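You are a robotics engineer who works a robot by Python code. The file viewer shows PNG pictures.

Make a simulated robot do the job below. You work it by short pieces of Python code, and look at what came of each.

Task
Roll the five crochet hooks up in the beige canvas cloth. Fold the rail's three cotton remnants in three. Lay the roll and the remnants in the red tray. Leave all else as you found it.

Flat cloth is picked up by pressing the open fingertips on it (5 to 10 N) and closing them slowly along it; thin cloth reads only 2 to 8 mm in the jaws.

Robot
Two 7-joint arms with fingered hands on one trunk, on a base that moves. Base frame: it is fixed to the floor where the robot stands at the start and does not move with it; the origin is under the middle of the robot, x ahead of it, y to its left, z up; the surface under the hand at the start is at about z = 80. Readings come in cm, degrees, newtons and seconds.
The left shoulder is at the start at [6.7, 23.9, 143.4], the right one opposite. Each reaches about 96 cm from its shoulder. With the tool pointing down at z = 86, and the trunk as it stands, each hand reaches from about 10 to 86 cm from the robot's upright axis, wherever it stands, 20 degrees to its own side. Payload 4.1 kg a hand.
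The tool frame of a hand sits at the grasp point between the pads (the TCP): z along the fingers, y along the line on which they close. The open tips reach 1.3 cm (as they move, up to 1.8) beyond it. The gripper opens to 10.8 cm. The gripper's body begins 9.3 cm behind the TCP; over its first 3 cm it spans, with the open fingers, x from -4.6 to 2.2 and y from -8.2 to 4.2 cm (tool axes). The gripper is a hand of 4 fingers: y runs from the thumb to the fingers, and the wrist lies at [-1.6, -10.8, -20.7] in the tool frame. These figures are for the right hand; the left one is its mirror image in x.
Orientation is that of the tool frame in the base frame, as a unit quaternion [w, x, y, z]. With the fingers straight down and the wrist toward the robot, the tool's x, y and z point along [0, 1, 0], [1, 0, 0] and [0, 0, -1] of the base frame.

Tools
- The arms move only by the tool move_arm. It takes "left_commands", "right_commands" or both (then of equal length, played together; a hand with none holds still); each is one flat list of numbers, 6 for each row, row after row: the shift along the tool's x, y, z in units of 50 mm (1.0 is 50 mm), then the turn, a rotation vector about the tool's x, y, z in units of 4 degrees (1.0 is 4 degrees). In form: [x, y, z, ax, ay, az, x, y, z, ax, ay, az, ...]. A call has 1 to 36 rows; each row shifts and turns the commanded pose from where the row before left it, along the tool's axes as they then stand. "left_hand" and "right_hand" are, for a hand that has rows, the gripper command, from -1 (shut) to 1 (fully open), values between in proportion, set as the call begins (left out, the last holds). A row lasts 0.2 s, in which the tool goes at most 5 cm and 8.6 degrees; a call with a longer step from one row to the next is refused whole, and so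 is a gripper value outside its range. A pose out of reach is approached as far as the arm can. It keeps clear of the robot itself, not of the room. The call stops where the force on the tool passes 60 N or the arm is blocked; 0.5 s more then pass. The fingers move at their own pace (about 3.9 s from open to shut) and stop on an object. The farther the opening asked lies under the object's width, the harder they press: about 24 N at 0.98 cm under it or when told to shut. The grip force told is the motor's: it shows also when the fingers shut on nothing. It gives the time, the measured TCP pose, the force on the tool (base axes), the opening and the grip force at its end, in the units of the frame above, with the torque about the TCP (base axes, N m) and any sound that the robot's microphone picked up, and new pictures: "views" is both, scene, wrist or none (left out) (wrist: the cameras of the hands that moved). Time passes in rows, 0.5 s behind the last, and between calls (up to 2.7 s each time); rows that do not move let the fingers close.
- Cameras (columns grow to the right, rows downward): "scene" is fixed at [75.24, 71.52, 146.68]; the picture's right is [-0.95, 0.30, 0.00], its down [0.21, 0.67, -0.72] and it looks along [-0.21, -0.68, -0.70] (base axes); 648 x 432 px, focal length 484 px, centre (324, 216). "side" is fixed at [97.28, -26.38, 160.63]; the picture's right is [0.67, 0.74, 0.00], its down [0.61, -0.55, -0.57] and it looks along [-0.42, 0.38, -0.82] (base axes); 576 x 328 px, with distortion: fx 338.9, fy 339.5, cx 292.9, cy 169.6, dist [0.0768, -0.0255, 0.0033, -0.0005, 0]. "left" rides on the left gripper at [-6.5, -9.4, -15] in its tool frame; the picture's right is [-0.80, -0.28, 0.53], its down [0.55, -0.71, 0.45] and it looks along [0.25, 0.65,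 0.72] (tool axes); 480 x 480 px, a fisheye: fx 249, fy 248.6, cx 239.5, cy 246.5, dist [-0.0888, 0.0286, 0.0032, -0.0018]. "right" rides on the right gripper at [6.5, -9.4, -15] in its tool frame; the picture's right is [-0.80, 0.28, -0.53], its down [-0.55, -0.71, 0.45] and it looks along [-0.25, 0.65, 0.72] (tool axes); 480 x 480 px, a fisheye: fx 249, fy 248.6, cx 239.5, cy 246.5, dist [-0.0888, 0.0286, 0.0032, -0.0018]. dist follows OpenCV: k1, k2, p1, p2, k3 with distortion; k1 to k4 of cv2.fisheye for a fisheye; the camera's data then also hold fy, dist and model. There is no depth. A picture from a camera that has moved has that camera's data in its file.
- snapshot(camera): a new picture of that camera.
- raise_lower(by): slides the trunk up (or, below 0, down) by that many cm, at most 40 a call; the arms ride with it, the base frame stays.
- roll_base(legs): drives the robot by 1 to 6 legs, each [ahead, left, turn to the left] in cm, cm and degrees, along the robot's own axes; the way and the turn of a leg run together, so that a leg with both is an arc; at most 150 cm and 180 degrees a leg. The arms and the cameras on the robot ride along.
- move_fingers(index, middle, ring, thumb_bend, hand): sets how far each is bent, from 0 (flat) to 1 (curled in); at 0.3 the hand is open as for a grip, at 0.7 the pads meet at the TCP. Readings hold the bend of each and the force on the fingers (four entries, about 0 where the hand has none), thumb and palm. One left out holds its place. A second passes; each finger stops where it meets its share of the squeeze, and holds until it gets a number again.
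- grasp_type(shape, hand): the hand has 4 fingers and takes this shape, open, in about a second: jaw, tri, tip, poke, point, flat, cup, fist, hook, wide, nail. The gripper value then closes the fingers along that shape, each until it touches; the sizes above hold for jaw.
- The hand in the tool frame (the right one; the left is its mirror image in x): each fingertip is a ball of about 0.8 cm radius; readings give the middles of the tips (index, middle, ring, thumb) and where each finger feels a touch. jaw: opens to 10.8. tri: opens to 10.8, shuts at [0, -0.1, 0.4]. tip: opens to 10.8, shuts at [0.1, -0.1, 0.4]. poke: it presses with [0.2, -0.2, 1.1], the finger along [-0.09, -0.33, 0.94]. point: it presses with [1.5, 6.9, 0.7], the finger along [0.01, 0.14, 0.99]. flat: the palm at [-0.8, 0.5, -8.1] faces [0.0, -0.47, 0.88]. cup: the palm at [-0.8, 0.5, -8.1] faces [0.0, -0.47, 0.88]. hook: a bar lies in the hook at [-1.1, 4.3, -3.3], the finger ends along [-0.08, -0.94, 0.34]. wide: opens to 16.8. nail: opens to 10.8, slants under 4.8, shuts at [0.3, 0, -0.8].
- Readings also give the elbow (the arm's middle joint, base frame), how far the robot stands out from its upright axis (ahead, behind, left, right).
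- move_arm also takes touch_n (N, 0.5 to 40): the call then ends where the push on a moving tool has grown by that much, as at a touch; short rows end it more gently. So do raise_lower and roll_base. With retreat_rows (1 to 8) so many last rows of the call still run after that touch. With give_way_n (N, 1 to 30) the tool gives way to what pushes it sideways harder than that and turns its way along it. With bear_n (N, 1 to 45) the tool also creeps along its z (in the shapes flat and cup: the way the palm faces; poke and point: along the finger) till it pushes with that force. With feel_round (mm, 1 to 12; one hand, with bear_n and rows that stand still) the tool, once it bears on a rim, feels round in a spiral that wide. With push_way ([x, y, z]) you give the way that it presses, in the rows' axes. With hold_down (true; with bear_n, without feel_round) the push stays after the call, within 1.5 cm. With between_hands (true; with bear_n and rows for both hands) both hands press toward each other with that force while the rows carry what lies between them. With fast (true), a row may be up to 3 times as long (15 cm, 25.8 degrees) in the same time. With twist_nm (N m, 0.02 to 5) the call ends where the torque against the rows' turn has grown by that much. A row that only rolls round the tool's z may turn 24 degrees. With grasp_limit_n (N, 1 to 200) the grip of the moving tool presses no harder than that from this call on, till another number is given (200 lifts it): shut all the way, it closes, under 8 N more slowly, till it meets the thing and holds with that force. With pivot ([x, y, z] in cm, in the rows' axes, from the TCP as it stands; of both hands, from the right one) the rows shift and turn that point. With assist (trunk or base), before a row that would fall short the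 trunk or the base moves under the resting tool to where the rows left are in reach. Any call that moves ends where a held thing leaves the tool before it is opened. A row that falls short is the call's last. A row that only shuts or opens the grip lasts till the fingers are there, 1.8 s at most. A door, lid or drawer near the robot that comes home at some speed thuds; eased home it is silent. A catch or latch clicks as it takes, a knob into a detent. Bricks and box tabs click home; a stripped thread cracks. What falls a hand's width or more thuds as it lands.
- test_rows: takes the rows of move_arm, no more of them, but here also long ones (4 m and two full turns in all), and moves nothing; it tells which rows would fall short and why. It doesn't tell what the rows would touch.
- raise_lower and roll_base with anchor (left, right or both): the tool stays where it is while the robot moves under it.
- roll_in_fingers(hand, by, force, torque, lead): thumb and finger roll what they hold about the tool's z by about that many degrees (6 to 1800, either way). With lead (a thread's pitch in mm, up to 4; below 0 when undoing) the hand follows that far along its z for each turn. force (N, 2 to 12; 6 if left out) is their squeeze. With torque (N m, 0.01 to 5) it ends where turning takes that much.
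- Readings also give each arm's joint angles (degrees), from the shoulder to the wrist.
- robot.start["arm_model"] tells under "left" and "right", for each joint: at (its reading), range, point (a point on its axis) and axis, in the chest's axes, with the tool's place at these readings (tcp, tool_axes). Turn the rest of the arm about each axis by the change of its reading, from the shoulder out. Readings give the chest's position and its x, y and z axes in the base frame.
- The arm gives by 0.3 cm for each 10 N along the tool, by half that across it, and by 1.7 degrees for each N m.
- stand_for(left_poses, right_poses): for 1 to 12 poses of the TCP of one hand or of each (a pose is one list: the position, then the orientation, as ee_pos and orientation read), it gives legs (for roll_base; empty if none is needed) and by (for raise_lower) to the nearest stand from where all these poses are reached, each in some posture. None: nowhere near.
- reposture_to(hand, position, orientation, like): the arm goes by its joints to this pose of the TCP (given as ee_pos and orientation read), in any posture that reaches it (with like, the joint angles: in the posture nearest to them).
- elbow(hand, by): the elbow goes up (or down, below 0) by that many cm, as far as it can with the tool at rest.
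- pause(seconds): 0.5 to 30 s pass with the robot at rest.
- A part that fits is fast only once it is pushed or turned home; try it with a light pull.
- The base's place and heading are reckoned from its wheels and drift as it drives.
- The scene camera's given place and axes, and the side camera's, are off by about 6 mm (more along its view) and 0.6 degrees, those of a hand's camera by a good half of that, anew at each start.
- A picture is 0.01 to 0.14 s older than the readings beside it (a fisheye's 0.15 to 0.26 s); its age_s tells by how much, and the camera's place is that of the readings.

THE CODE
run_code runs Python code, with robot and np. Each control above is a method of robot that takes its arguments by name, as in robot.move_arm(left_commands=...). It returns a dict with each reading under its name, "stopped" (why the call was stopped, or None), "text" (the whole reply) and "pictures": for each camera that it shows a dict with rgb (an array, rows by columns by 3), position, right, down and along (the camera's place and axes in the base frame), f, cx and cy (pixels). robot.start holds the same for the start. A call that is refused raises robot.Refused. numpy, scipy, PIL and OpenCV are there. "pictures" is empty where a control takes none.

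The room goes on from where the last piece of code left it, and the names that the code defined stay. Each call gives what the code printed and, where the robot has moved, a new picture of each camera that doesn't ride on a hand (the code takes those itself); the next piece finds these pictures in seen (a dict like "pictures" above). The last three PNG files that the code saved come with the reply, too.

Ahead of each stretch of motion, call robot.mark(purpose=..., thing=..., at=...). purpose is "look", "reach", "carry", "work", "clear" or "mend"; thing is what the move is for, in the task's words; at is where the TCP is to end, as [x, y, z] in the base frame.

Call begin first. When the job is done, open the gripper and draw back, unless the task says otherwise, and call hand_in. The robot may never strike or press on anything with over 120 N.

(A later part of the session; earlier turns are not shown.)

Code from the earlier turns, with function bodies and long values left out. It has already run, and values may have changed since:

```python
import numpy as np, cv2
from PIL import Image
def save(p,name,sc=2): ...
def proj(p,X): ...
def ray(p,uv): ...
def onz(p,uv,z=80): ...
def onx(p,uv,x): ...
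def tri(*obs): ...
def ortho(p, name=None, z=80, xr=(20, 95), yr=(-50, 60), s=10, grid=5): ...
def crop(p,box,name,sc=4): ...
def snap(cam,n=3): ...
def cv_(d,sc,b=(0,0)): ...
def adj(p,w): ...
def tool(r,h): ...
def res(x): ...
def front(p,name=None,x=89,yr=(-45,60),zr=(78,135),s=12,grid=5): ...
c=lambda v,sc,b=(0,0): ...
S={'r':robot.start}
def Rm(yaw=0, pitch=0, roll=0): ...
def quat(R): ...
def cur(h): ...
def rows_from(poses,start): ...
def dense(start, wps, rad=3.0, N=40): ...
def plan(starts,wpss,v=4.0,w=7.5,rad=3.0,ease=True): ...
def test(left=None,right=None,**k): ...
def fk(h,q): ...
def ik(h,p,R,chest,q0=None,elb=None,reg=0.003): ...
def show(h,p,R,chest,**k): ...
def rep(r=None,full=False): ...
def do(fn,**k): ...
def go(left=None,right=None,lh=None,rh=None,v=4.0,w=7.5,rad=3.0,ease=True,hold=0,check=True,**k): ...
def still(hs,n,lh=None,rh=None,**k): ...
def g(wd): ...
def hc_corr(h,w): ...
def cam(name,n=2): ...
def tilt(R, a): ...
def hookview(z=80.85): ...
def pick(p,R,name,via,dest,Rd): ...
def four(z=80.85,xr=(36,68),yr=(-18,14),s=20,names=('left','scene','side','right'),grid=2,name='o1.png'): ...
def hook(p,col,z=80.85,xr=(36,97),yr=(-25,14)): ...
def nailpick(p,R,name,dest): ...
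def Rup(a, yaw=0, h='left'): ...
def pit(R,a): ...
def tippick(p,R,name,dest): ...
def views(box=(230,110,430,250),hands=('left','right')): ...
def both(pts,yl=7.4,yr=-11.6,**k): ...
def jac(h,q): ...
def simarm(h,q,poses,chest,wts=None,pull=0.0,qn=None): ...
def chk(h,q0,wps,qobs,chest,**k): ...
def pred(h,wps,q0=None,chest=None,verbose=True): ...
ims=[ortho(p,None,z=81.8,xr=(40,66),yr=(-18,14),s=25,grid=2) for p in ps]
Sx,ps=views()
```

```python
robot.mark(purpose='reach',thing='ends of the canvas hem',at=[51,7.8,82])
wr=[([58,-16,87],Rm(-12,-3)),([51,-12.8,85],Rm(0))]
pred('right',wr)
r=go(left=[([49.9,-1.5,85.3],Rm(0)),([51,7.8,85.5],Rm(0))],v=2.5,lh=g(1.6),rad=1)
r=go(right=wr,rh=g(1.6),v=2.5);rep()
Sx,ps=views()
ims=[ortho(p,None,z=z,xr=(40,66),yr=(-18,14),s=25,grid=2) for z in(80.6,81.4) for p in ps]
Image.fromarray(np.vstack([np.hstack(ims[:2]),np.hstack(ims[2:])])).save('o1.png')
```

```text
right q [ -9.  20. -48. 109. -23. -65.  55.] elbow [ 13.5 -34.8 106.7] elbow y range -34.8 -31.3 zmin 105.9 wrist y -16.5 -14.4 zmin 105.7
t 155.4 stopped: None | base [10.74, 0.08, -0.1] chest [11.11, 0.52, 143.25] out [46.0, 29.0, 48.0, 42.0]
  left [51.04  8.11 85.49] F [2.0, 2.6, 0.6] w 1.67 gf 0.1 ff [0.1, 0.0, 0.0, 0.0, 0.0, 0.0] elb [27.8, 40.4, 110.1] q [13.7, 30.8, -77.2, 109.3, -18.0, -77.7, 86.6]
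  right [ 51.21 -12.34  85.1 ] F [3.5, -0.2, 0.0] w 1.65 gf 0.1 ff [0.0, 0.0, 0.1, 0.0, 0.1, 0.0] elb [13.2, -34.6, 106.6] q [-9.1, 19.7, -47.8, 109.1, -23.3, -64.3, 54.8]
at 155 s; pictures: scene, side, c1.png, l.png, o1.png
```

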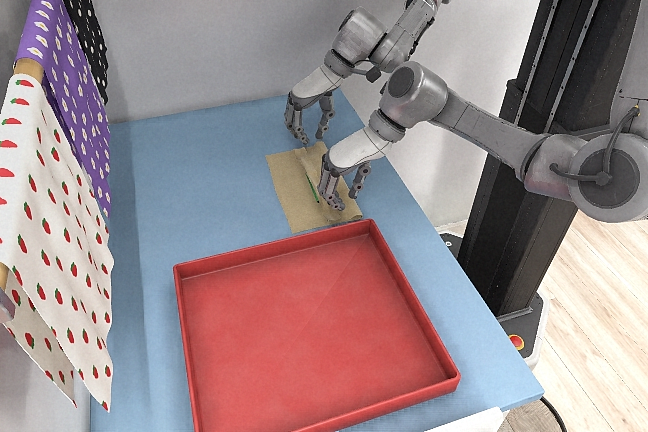

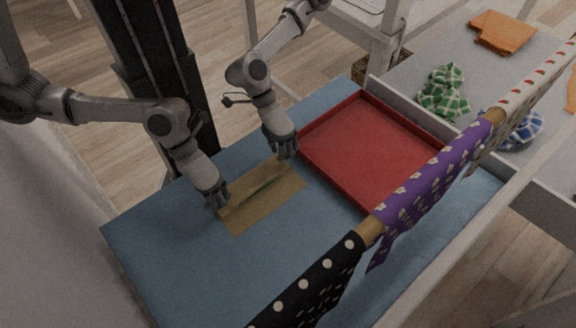

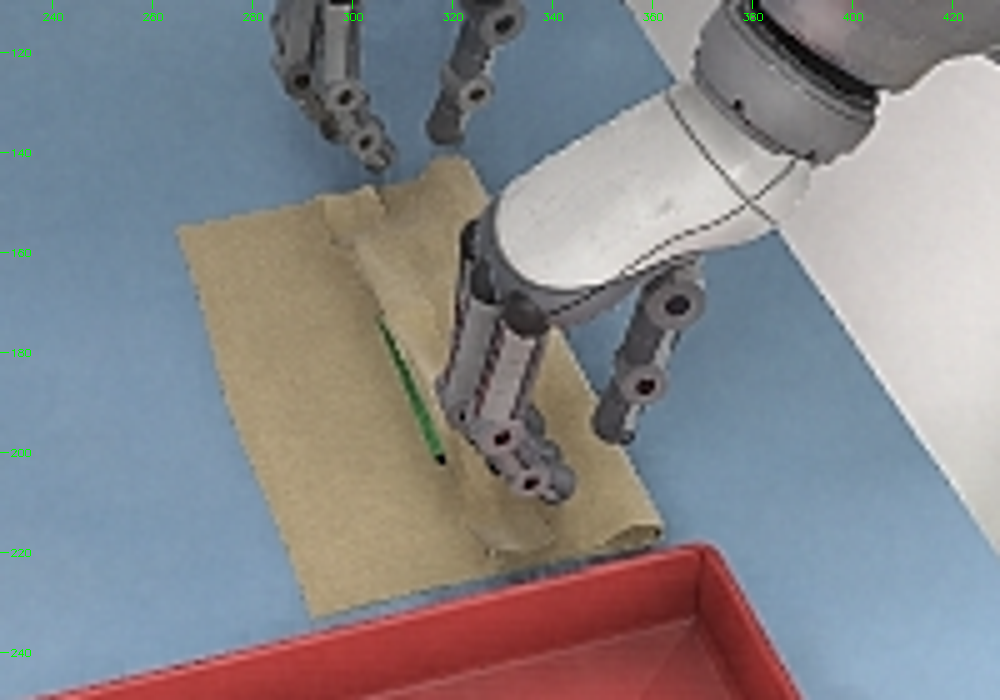

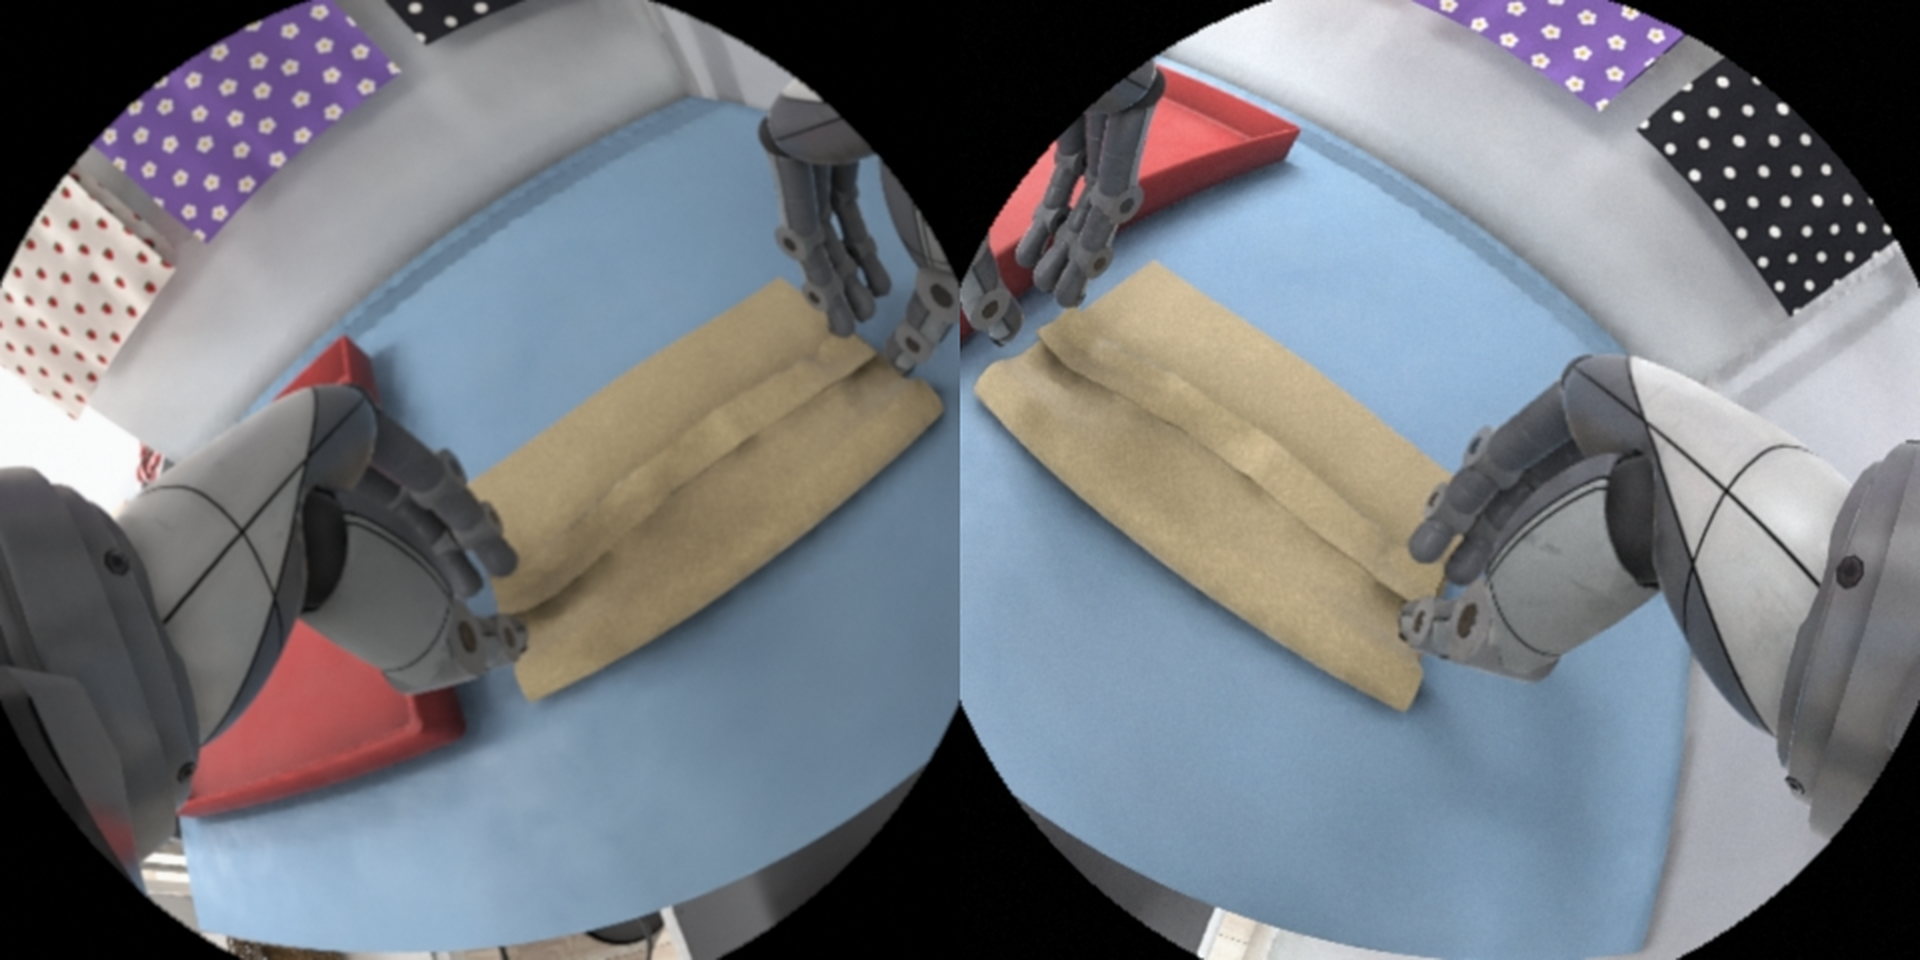

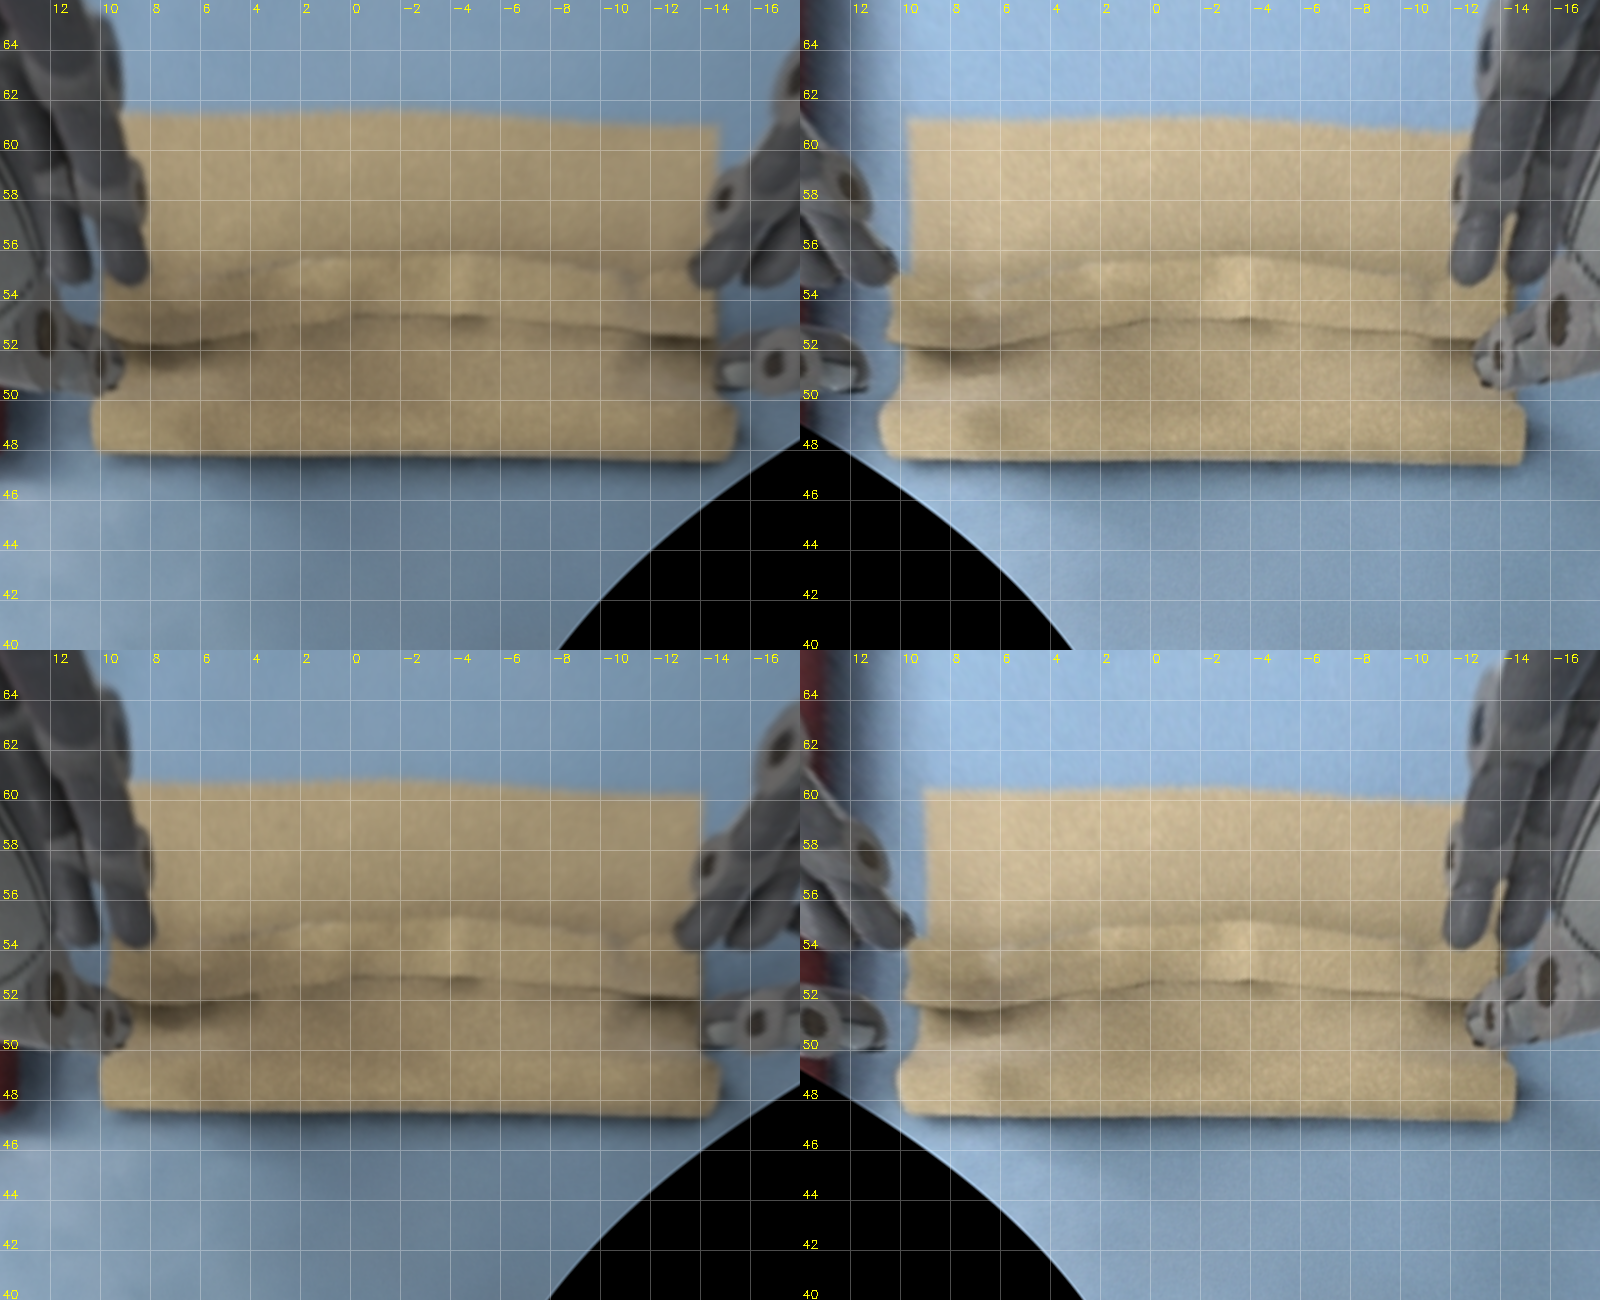

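```python
robot.mark(purpose='mend',thing='right elbow (off the wall)',at=[51.2,-12.8,85])
r=do('elbow',hand='right',by=-2);rep();print(r['text'][:300])
_go=go
def go(left=None,right=None,ymin=-32.8,**k):
    if right:
        q0=S['r']['right_joint angles'];chest=np.array(S['r']['chest position'],float)
        a,B,pts=fk('right',np.array(q0,float));off=S['r']['right_elbow'][1]-(pts[3][1]+chest[1])
        ps=plan([(a+chest,B)],[right],v=2.5,w=5,rad=k.get('rad',3))[0];o=simarm('right',q0,ps,chest)
        e=min(x[1][3][1] for x in o)+off;wv=min(x[1][5][1] for x in o)
        if e<ymin or wv<-34: raise RuntimeError('right arm too near the wall: elbow %.1f wrist %.1f'%(e,wv))
    return _go(left=left,right=right,**k)
```

```text
t 156.3 stopped: None | base [10.72, 0.05, -0.1] chest [10.86, 0.05, 143.3] out [46.0, 29.0, 47.0, 38.0]
  left [51.    7.89 85.52] F [1.4, 1.4, 0.7] w 1.67 gf 0.0 ff [0.0, 0.0, 0.1, 0.0, 0.1, 0.1] elb [27.8, 40.4, 110.1] q [13.8, 30.9, -77.1, 109.1, -17.9, -77.3, 86.7]
  right [ 51.08 -12.76  84.94] F [2.0, -0.3, -1.1] w 1.65 gf 0.0 ff [0.0, 0.0, 0.0, 0.0, 0.0, 0.1] elb [10.5, -30.5, 106.1] q [-13.3, 13.0, -41.2, 108.3, -24.1, -61.9, 45.2]
clock: 156.3
left_ee_pos: [51.0, 7.89, 85.52]
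left_orientation: [-0.001, 0.706, 0.708, 0.002]
left_wrist_force: [1.4, 1.4, 0.7]
left_ft_torque: [-0.32, 0.42, -0.16]
left_grip_width: 1.67
left_grip_force: 0.0
left_shape: jaw
left_bend: [0.64, 0.64, 0.64, 0.64]
left_finger forces: [0.0, 0.0, 0.1, 0.0,
at 156 s; pictures: scene, side
```

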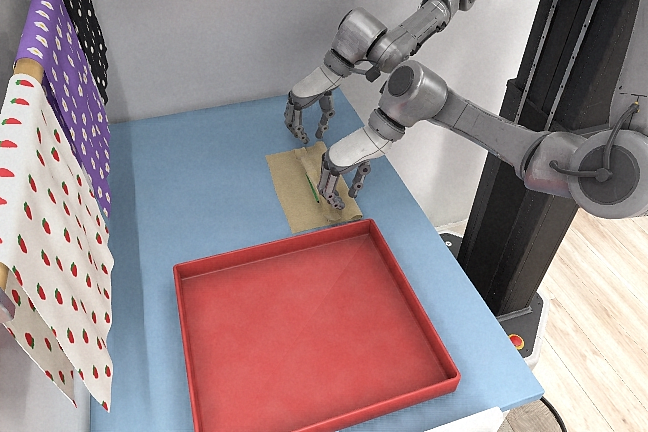

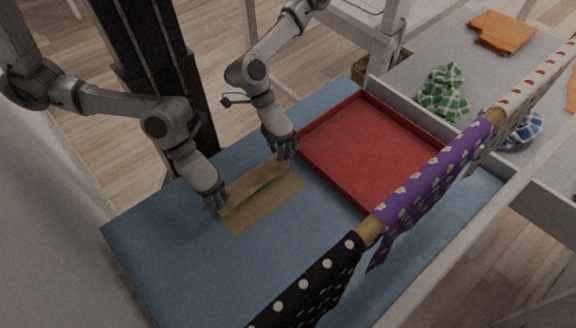

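```python
robot.mark(purpose='work',thing='hem of the beige canvas cloth',at=[53.8,7.9,81.4])
r=go(left=[([50.95,7.9,81.55],Rm(0))],right=[([51.2,-12.7,81.55],Rm(0))],v=1.2)
r=still(['left','right'],3,bear_n=4);rep()
pl,pr=cur('left')[0],cur('right')[0]
r=go(left=[(pl+[2.7,0.2,0],Rm(0))],right=[(pr+[2.7,-0.2,0],Rm(0))],lh=g(7.0),rh=g(7.0),v=0.28,ease=False,bear_n=4);rep(full=True)
Sx,ps=views()
```

```text
t 158.7 stopped: None | base [10.72, 0.05, -0.1] chest [10.7, -0.04, 143.34] out [46.0, 29.0, 47.0, 37.0]
  left [50.94  7.86 81.48] F [1.6, 1.3, 5.3] w 1.63 gf 0.0 ff [0.1, 0.1, 0.0, 0.0, 0.1, 0.0] elb [27.3, 39.7, 109.7] q [13.0, 29.6, -77.9, 101.3, -19.9, -70.9, 89.8]
  right [ 51.17 -12.72  81.43] F [1.8, -1.9, 4.1] w 1.65 gf 0.0 ff [0.0, 0.0, 0.0, 0.0, 0.0, 0.0] elb [10.6, -29.9, 106.0] q [-13.2, 12.2, -40.5, 101.4, -25.5, -55.4, 47.7]
t 161.3 stopped: None | base [10.72, 0.05, -0.1] chest [10.7, -0.01, 143.33] out [51.0, 29.0, 46.0, 37.0]
  left [53.65  8.02 81.53] F [-0.1, 2.1, 4.0] w 7.04 gf 0.2 ff [0.0, 0.1, 0.1, 0.0, 0.0, 0.0] elb [28.7, 39.3, 109.9] q [14.9, 29.0, -76.3, 99.2, -17.6, -69.3, 88.5]
     tips [[57.9, 7.2, 81.2], [57.71, 8.96, 81.05], [57.95, 10.83, 81.55], [49.33, 8.49, 81.21]] tool [[-0.82, 4.25, 0.35], [0.94, 4.06, 0.5], [2.81, 4.3, 0.0], [0.47, -4.32, 0.3]] [0.44, 0.45, 0.44, 0.43]
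  right [ 53.89 -12.84  81.46] F [-0.6, -0.3, 5.8] w 6.91 gf 0.1 ff [0.0, 0.0, 0.0, 0.0, 0.1, 0.0] elb [13.1, -29.7, 105.6] q [-9.8, 11.6, -39.5, 99.1, -23.5, -56.0, 46.7]
     tips [[57.95, -11.95, 80.99], [57.96, -13.82, 81.11], [58.14, -15.46, 81.45], [49.64, -13.4, 81.15]] tool [[0.88, 4.06, 0.5], [-0.99, 4.06, 0.39], [-2.63, 4.24, 0.05], [-0.55, -4.25, 0.28]] [0.45, 0.46, 0.44, 0.44]
at 162 s; pictures: scene, side, c1.png, l.png
```

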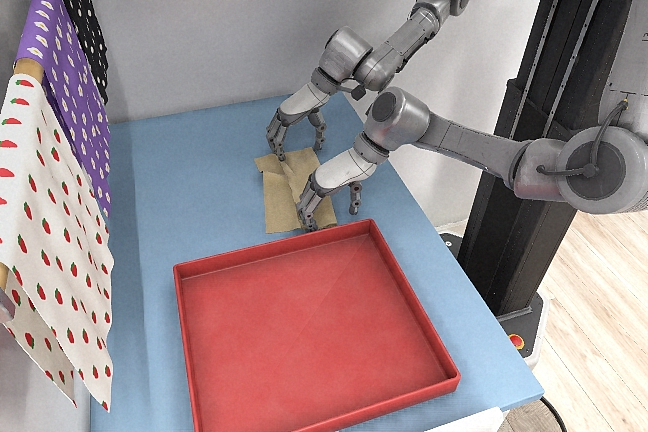

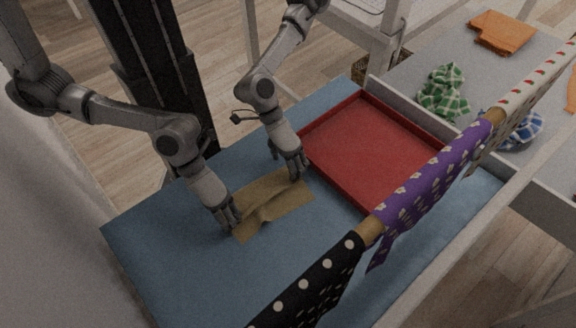

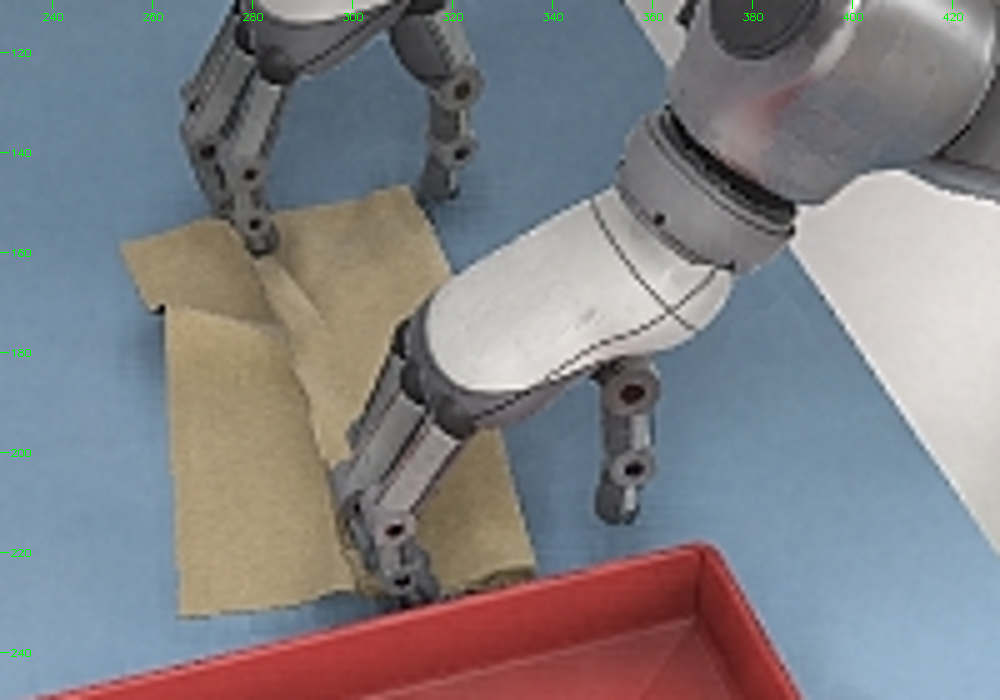

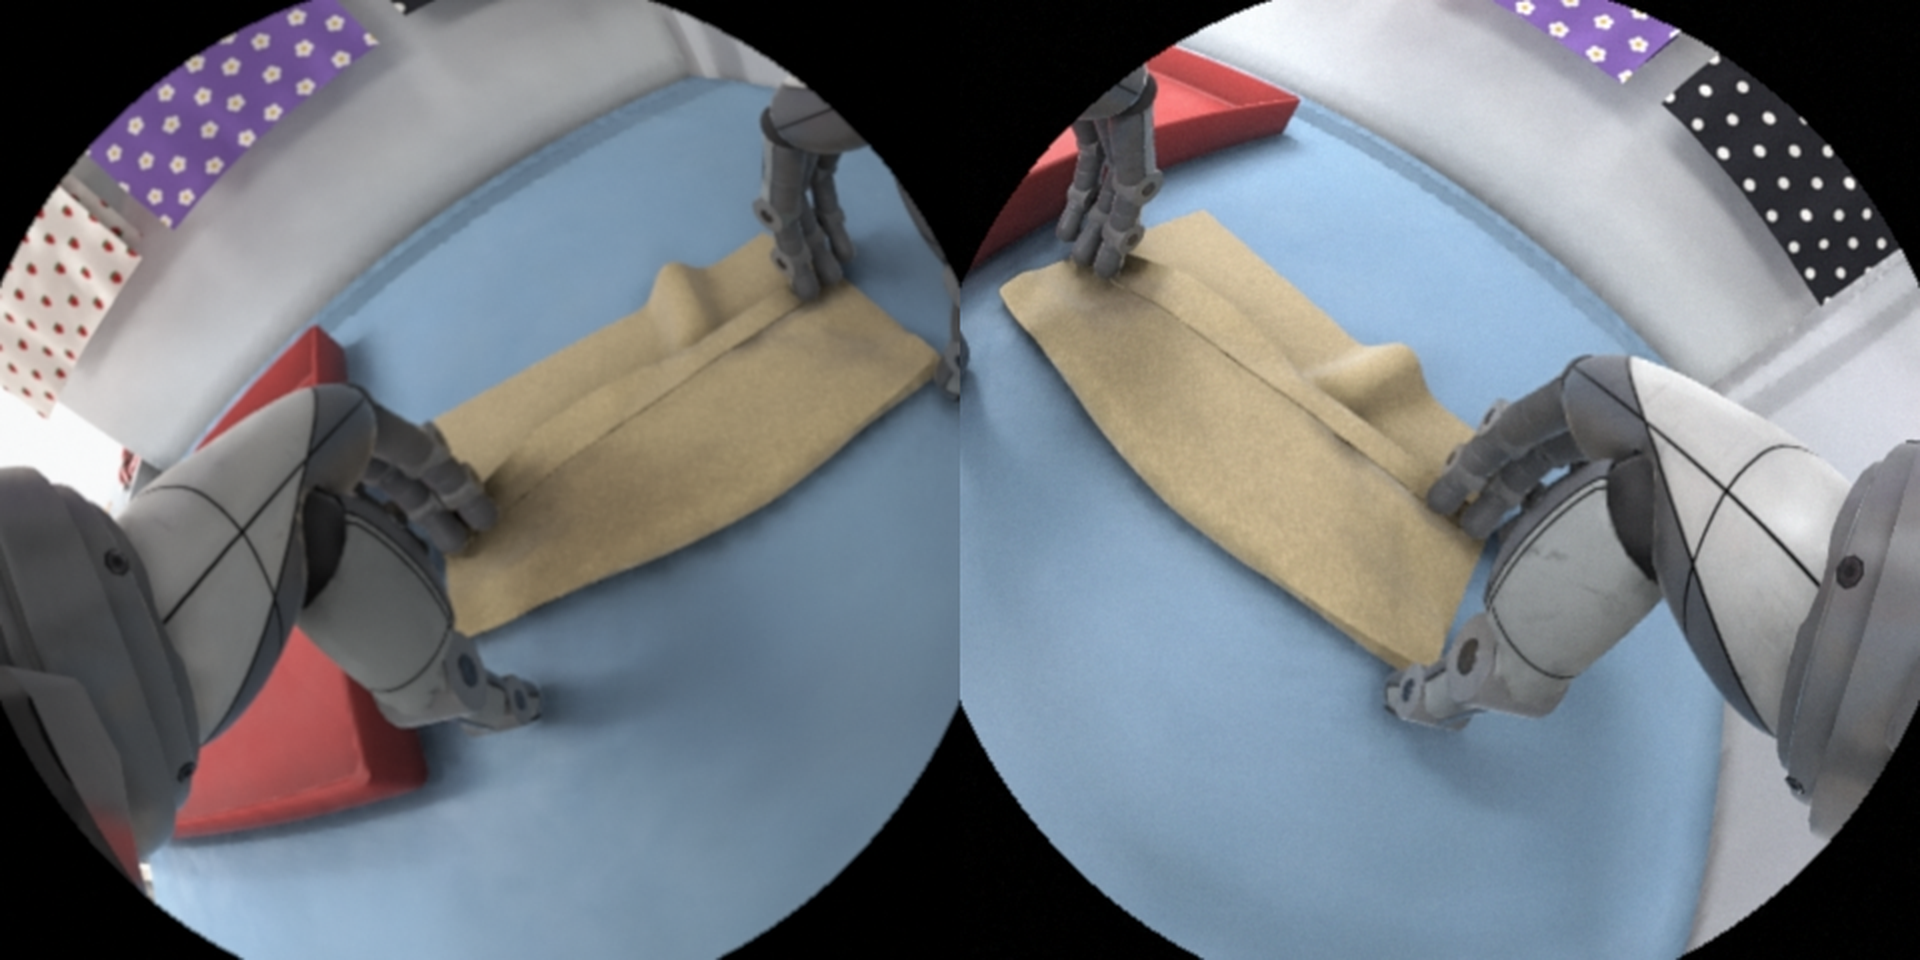

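```python
ps=four(z=80.6,xr=(44,72),yr=(-18,14),s=25)
```

```text
at 162 s; pictures: o1.png
```

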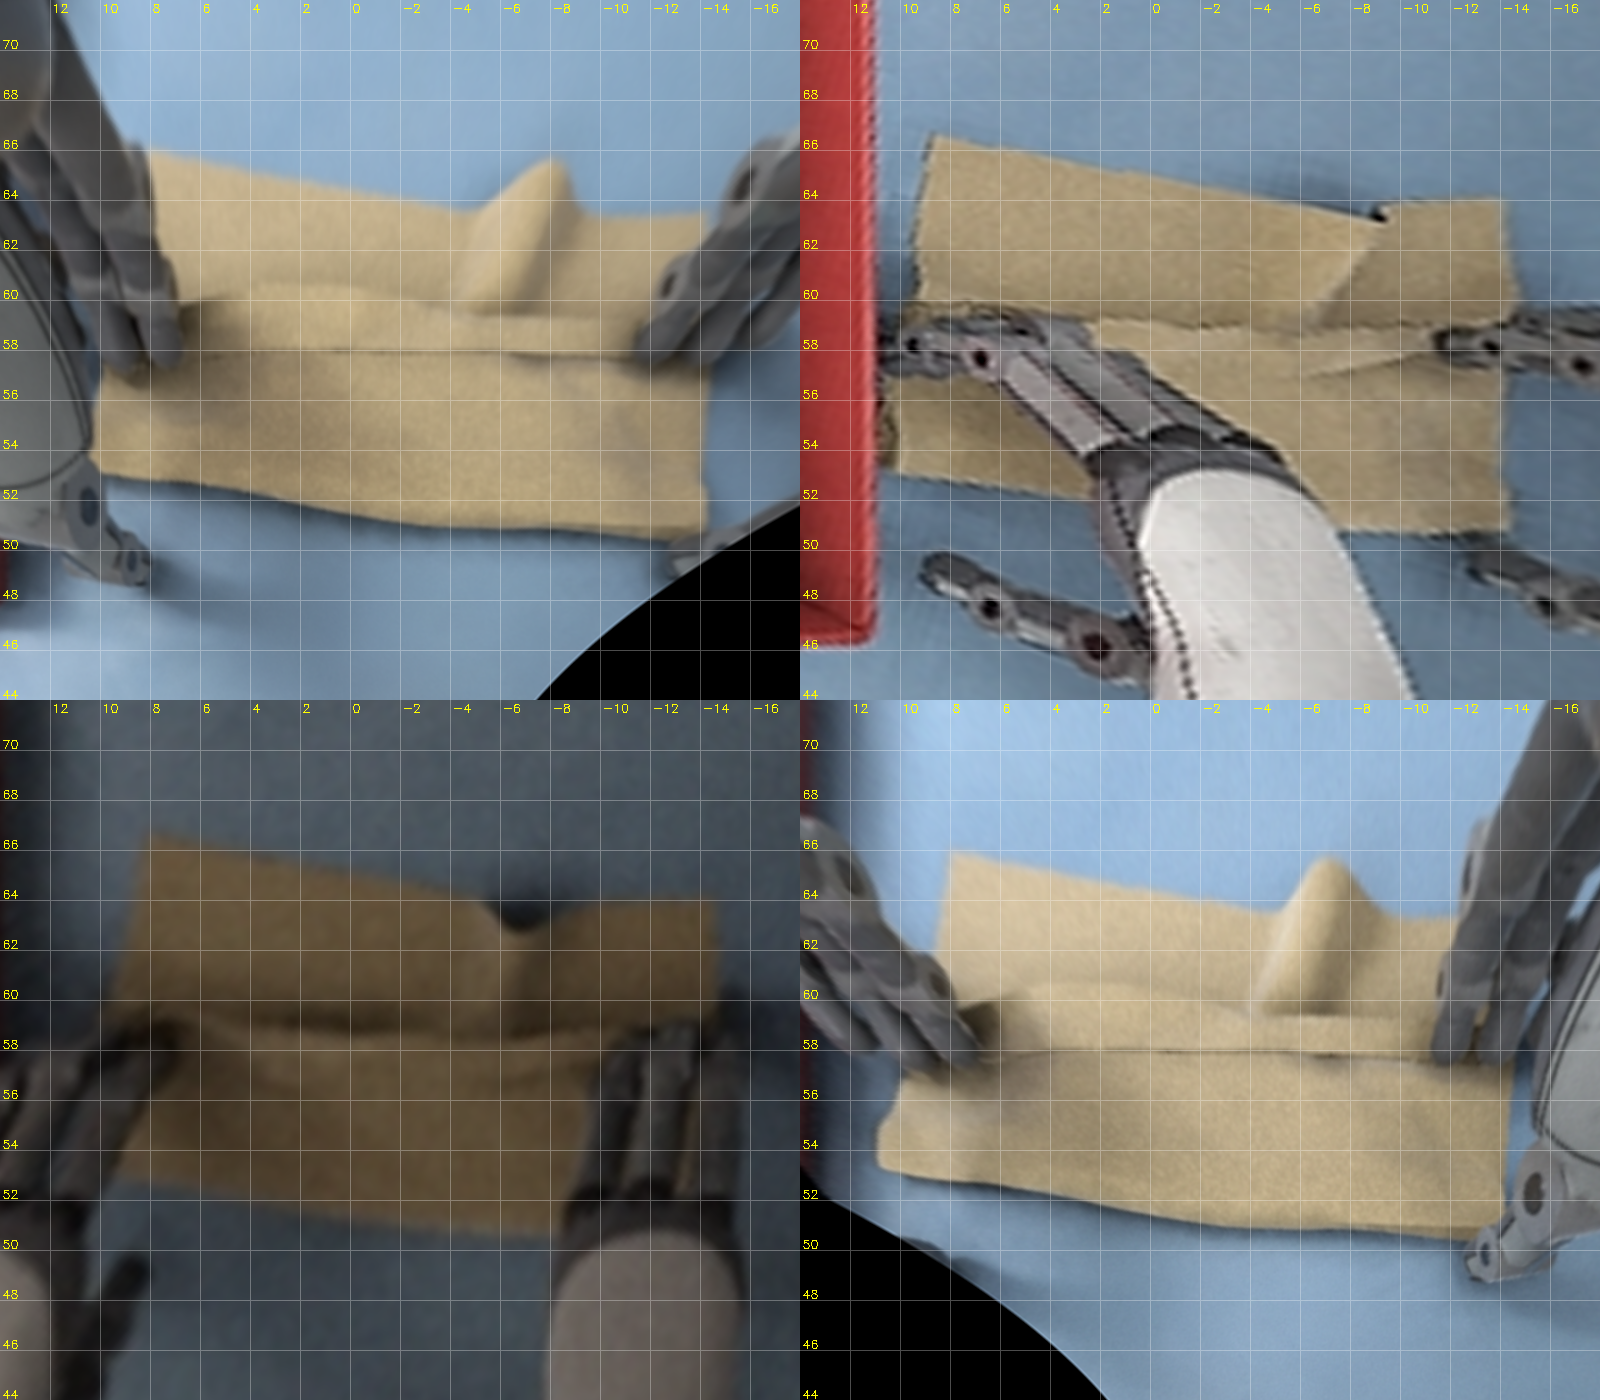

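```python
robot.mark(purpose='mend',thing='left end of the beige canvas cloth',at=[50.8,8.4,81.5])
pl=cur('left')[0]
r=go(left=[(pl+[-3.0,0.5,0],Rm(0))],v=0.4,ease=False,bear_n=4);rep()
ps=four(z=80.6,xr=(44,72),yr=(-18,14),s=25,names=('left','scene'))
```

```text
t 163.6 stopped: None | base [10.72, 0.05, -0.1] chest [10.67, -0.03, 143.33] out [51.0, 29.0, 47.0, 37.0]
  left [50.67  8.45 81.58] F [1.0, 0.2, 3.9] w 7.17 gf 0.0 ff [0.0, 0.0, 0.1, 0.0, 0.1, 0.1] elb [26.61, 40.1, 109.7] q [11.8, 30.1, -76.9, 102.0, -20.4, -70.4, 88.7]
  right [ 53.83 -12.84  81.43] F [-1.8, 0.1, 5.9] w 7.13 gf 0.1 ff [0.0, 0.0, 0.0, 0.0, 0.1, 0.0] elb [13.1, -29.7, 105.6] q [-9.8, 11.6, -39.5, 99.1, -23.4, -56.0, 46.7]
at 164 s; pictures: scene, side, o1.png
```

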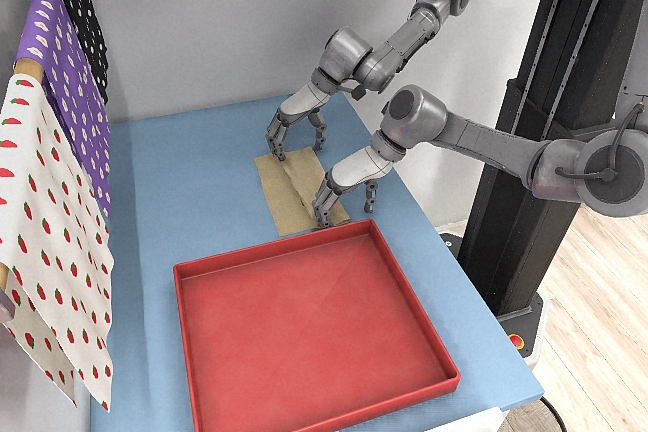

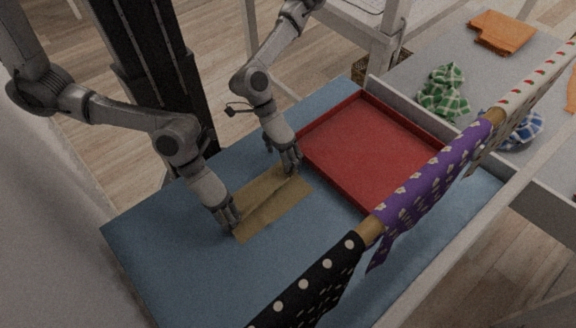

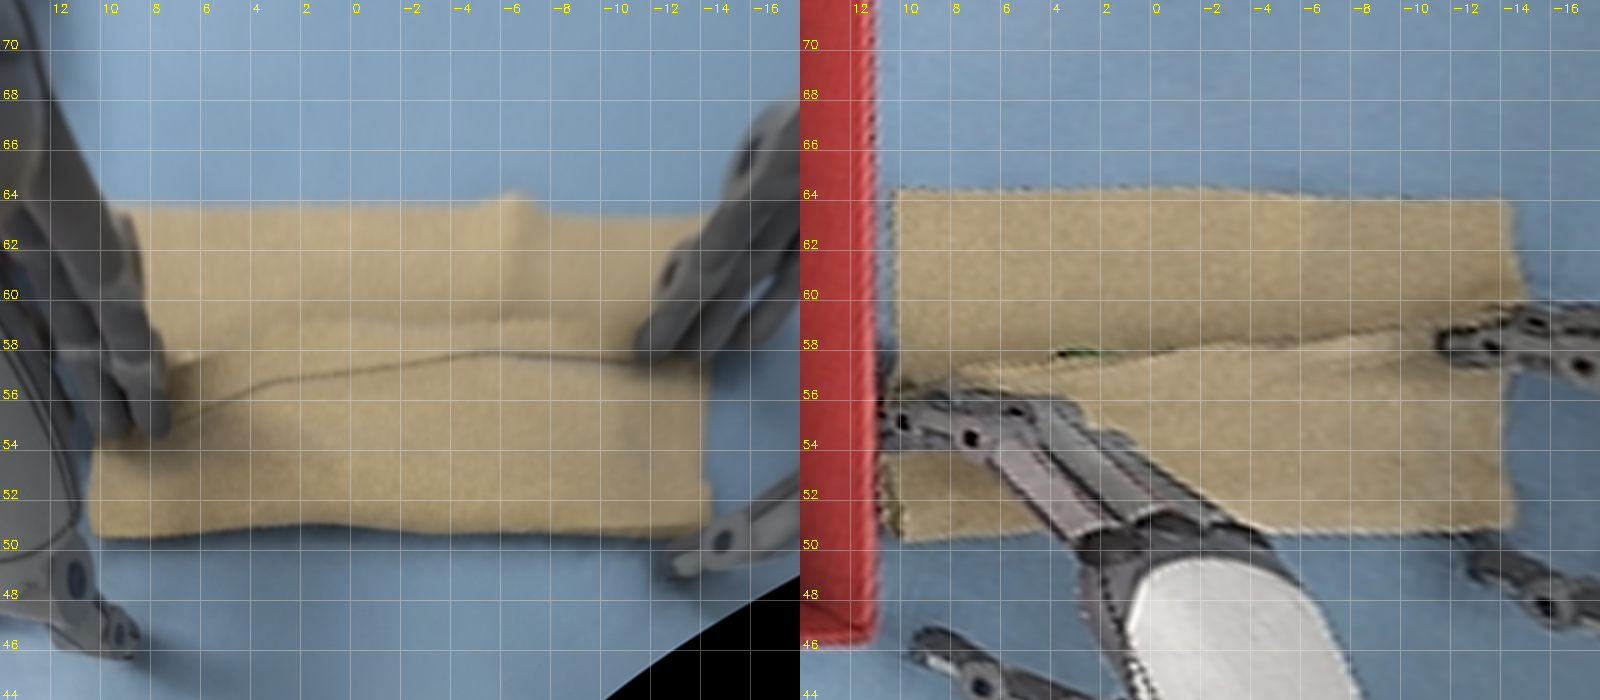

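```python
ch=S['r']['chest position']
for e in(-26,-29,-31):
    for p in([63.4,-15,88],[63.4,-12.8,81.4],[60,-12.8,97],[74,-12.8,83]):
        show('right',p,Rm(90),ch,q0=[10,10,-20,90,50,-80,-60],elb=e)
for p in([63.4,8,81.4],[60,8,97],[74,8,83]):
    show('left',p,Rm(-90),ch,q0=[30,20,-50,90,50,-60,-30])
```

```text
right [63.4, -15, 88] err 0.0 q [ 15.   5.  -5.  90.  43. -95. -73.] elbow [ 31. -26. 107.] wrist [ 65. -26. 109.]
right [63.4, -12.8, 81.4] err 0.0 q [ 16.   5. -11.  78.  45. -84. -77.] elbow [ 31. -26. 108.] wrist [ 65. -24. 102.]
right [60, -12.8, 97] err 0.0 q [  13.    5.   -8.  109.   45. -106.  -60.] elbow [ 29. -26. 107.] wrist [ 62. -24. 118.]
right [74, -12.8, 83] err 0.0 q [ 36.   9. -15.  52.  55. -76. -81.] elbow [ 43. -26. 114.] wrist [ 76. -24. 104.]
right [63.4, -15, 88] err 0.0 q [ 15.  10. -11.  91.  48. -92. -69.] elbow [ 31. -29. 108.] wrist [ 65. -26. 109.]
right [63.4, -12.8, 81.4] err 0.0 q [ 17.  10. -18.  79.  50. -80. -73.] elbow [ 32. -29. 108.] wrist [ 65. -24. 102.]
right [60, -12.8, 97] err 0.0 q [  13.   10.  -12.  110.   49. -102.  -56.] elbow [ 29. -29. 107.] wrist [ 62. -24. 118.]
right [74, -12.8, 83] err 0.0 q [ 36.  13. -25.  53.  64. -71. -78.] elbow [ 44. -29. 115.] wrist [ 76. -24. 104.]
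right [63.4, -15, 88] err 0.0 q [ 16.  13. -14.  91.  52. -89. -67.] elbow [ 31. -31. 108.] wrist [ 65. -26. 109.]
right [63.4, -12.8, 81.4] err 0.0 q [ 17.  14. -22.  80.  54. -77. -71.] elbow [ 32. -31. 108.] wrist [ 65. -24. 102.]
right [60, -12.8, 97] err 0.0 q [  13.   13.  -14.  110.   52. -100.  -54.] elbow [ 30. -31. 108.] wrist [ 62. -24. 118.]
right [74, -12.8, 83] err 0.0 q [ 38.  17. -33.  54.  71. -67. -76.] elbow [ 44. -30. 116.] wrist [ 76. -24. 104.]
left [63.4, 8, 81.4] err 0.0 q [ 26.  25. -48.  81.  66. -58. -56.] elbow [ 37.  36. 113.] wrist [ 65.  19. 102.]
left [60, 8, 97] err 0.0 q [ 27.  35. -45. 112.  64. -69. -33.] elbow [ 37.  43. 116.] wrist [ 62.  19. 118.]
left [74, 8, 83] err 0.0 q [ 40.  15. -41.  54.  74. -62. -71.] elbow [ 45.  29. 117.] wrist [ 76.  19. 104.]
at 164 s; pictures: none, as the robot has not moved
```

```python
def repo(h,p,R,q0=None,elb=None,run=True):
    ch=np.array(S['r']['chest position'],float);qc=np.array(S['r'][h+'_joint angles'],float)
    q,e,pts=ik(h,np.array(p,float),R,ch,q0=qc if q0 is None else q0,elb=elb)
    T=[fk(h,qc+(q-qc)*t) for t in np.linspace(0,1,21)]
    tc=np.array([x[0] for x in T])+ch;E=np.array([x[2][3] for x in T])+ch;Wv=np.array([x[2][5] for x in T])+ch
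    print(h,'q',q.round(0),'err %.2f'%e,'tcp lo',tc.min(0).round(1),'hi',tc.max(0).round(1),'elbow y',E[:,1].min().round(1),E[:,1].max().round(1),'wrist y',Wv[:,1].min().round(1),Wv[:,1].max().round(1))
    if h=='right' and (E[:,1].min()<-32.8 or Wv[:,1].min()<-34): raise RuntimeError('wall')
    if run: return do('reposture_to',hand=h,position=[float(v) for v in p],orientation=quat(R),like=[float(v) for v in q])
    return q
robot.mark(purpose='clear',thing='beige canvas cloth',at=[64,-17,89])
r=go(left=[([50.7,8.4,86],Rm(0))],right=[([55,-12.8,88],Rm(0))],v=2.5,lh=g(5),rh=g(2.4))
r=repo('right',[64,-17,89],Rm(90),q0=[15,6,-8,90,45,-92,-72],elb=-27);rep()
robot.mark(purpose='reach',thing='flap over the crochet hooks',at=[48.8,-2.3,83.2])
r=go(left=[([48.8,-2.3,85.5],Rm(0,-42))],lh=g(0.5),v=1.3,w=5);rep(full=True)
Sx,ps=views()
```

```text
right q [ 16.   6.  -3.  91.  45. -98. -74.] err 0.00 tcp lo [ 55.  -19.4  85.2] hi [ 64.  -12.9  89. ] elbow y -30.0 -27.1 wrist y -27.8 -14.5
t 167.5 stopped: None | base [10.72, 0.05, -0.1] chest [10.94, -0.06, 143.33] out [60.0, 29.0, 48.0, 34.0]
  left [50.72  8.48 85.83] F [0.5, 0.3, -1.7] w 4.99 gf 0.1 ff [0.0, 0.1, 0.0, 0.0, 0.0, 0.1] elb [27.2, 41.0, 110.3] q [12.8, 31.7, -76.0, 110.5, -17.2, -77.2, 85.4]
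  right [ 64.04 -16.99  88.99] F [-0.1, -1.8, -2.0] w 2.4 gf 0.1 ff [0.0, 0.0, 0.1, 0.0, 0.0, 0.1] elb [31.3, -28.0, 107.6] q [15.7, 7.4, -5.1, 91.7, 46.0, -96.8, -72.7]
t 170.0 stopped: None | base [10.72, 0.05, -0.1] chest [11.0, -0.14, 143.29] out [60.0, 29.0, 35.0, 34.0]
  left [48.77 -2.44 85.59] F [0.8, 1.0, -1.6] w 0.44 gf 0.1 ff [0.0, 0.0, 0.0, 0.0, 0.0, 0.0] elb [36.1, 28.3, 109.7] q [25.5, 13.0, -64.4, 96.0, 32.4, -94.7, 72.1]
     tips [[49.24, -3.27, 84.68], [49.29, -1.5, 84.67], [49.54, 0.37, 84.86], [47.82, -2.44, 86.04]] tool [[-0.83, 0.95, 0.37], [0.94, 1.0, 0.34], [2.81, 1.06, 0.03], [0.0, -1.01, 0.29]] [0.69, 0.69, 0.68, 0.69]
  right [ 64.03 -17.06  88.96] F [-0.2, -1.9, -1.9] w 2.4 gf 0.2 ff [0.1, 0.0, 0.0, 0.0, 0.1, 0.0] elb [31.2, -28.0, 107.5] q [15.6, 7.4, -5.1, 91.9, 45.9, -96.9, -72.4]
     tips [[63.19, -15.11, 88.53], [65.04, -15.08, 88.57], [66.7, -15.12, 88.97], [64.18, -19.03, 88.65]] tool [[0.84, 1.95, 0.43], [-1.01, 1.98, 0.38], [-2.67, 1.94, -0.02], [-0.15, -1.97, 0.31]] [0.62, 0.61, 0.61, 0.61]
at 170 s; pictures: scene, side, c1.png, l.png
```

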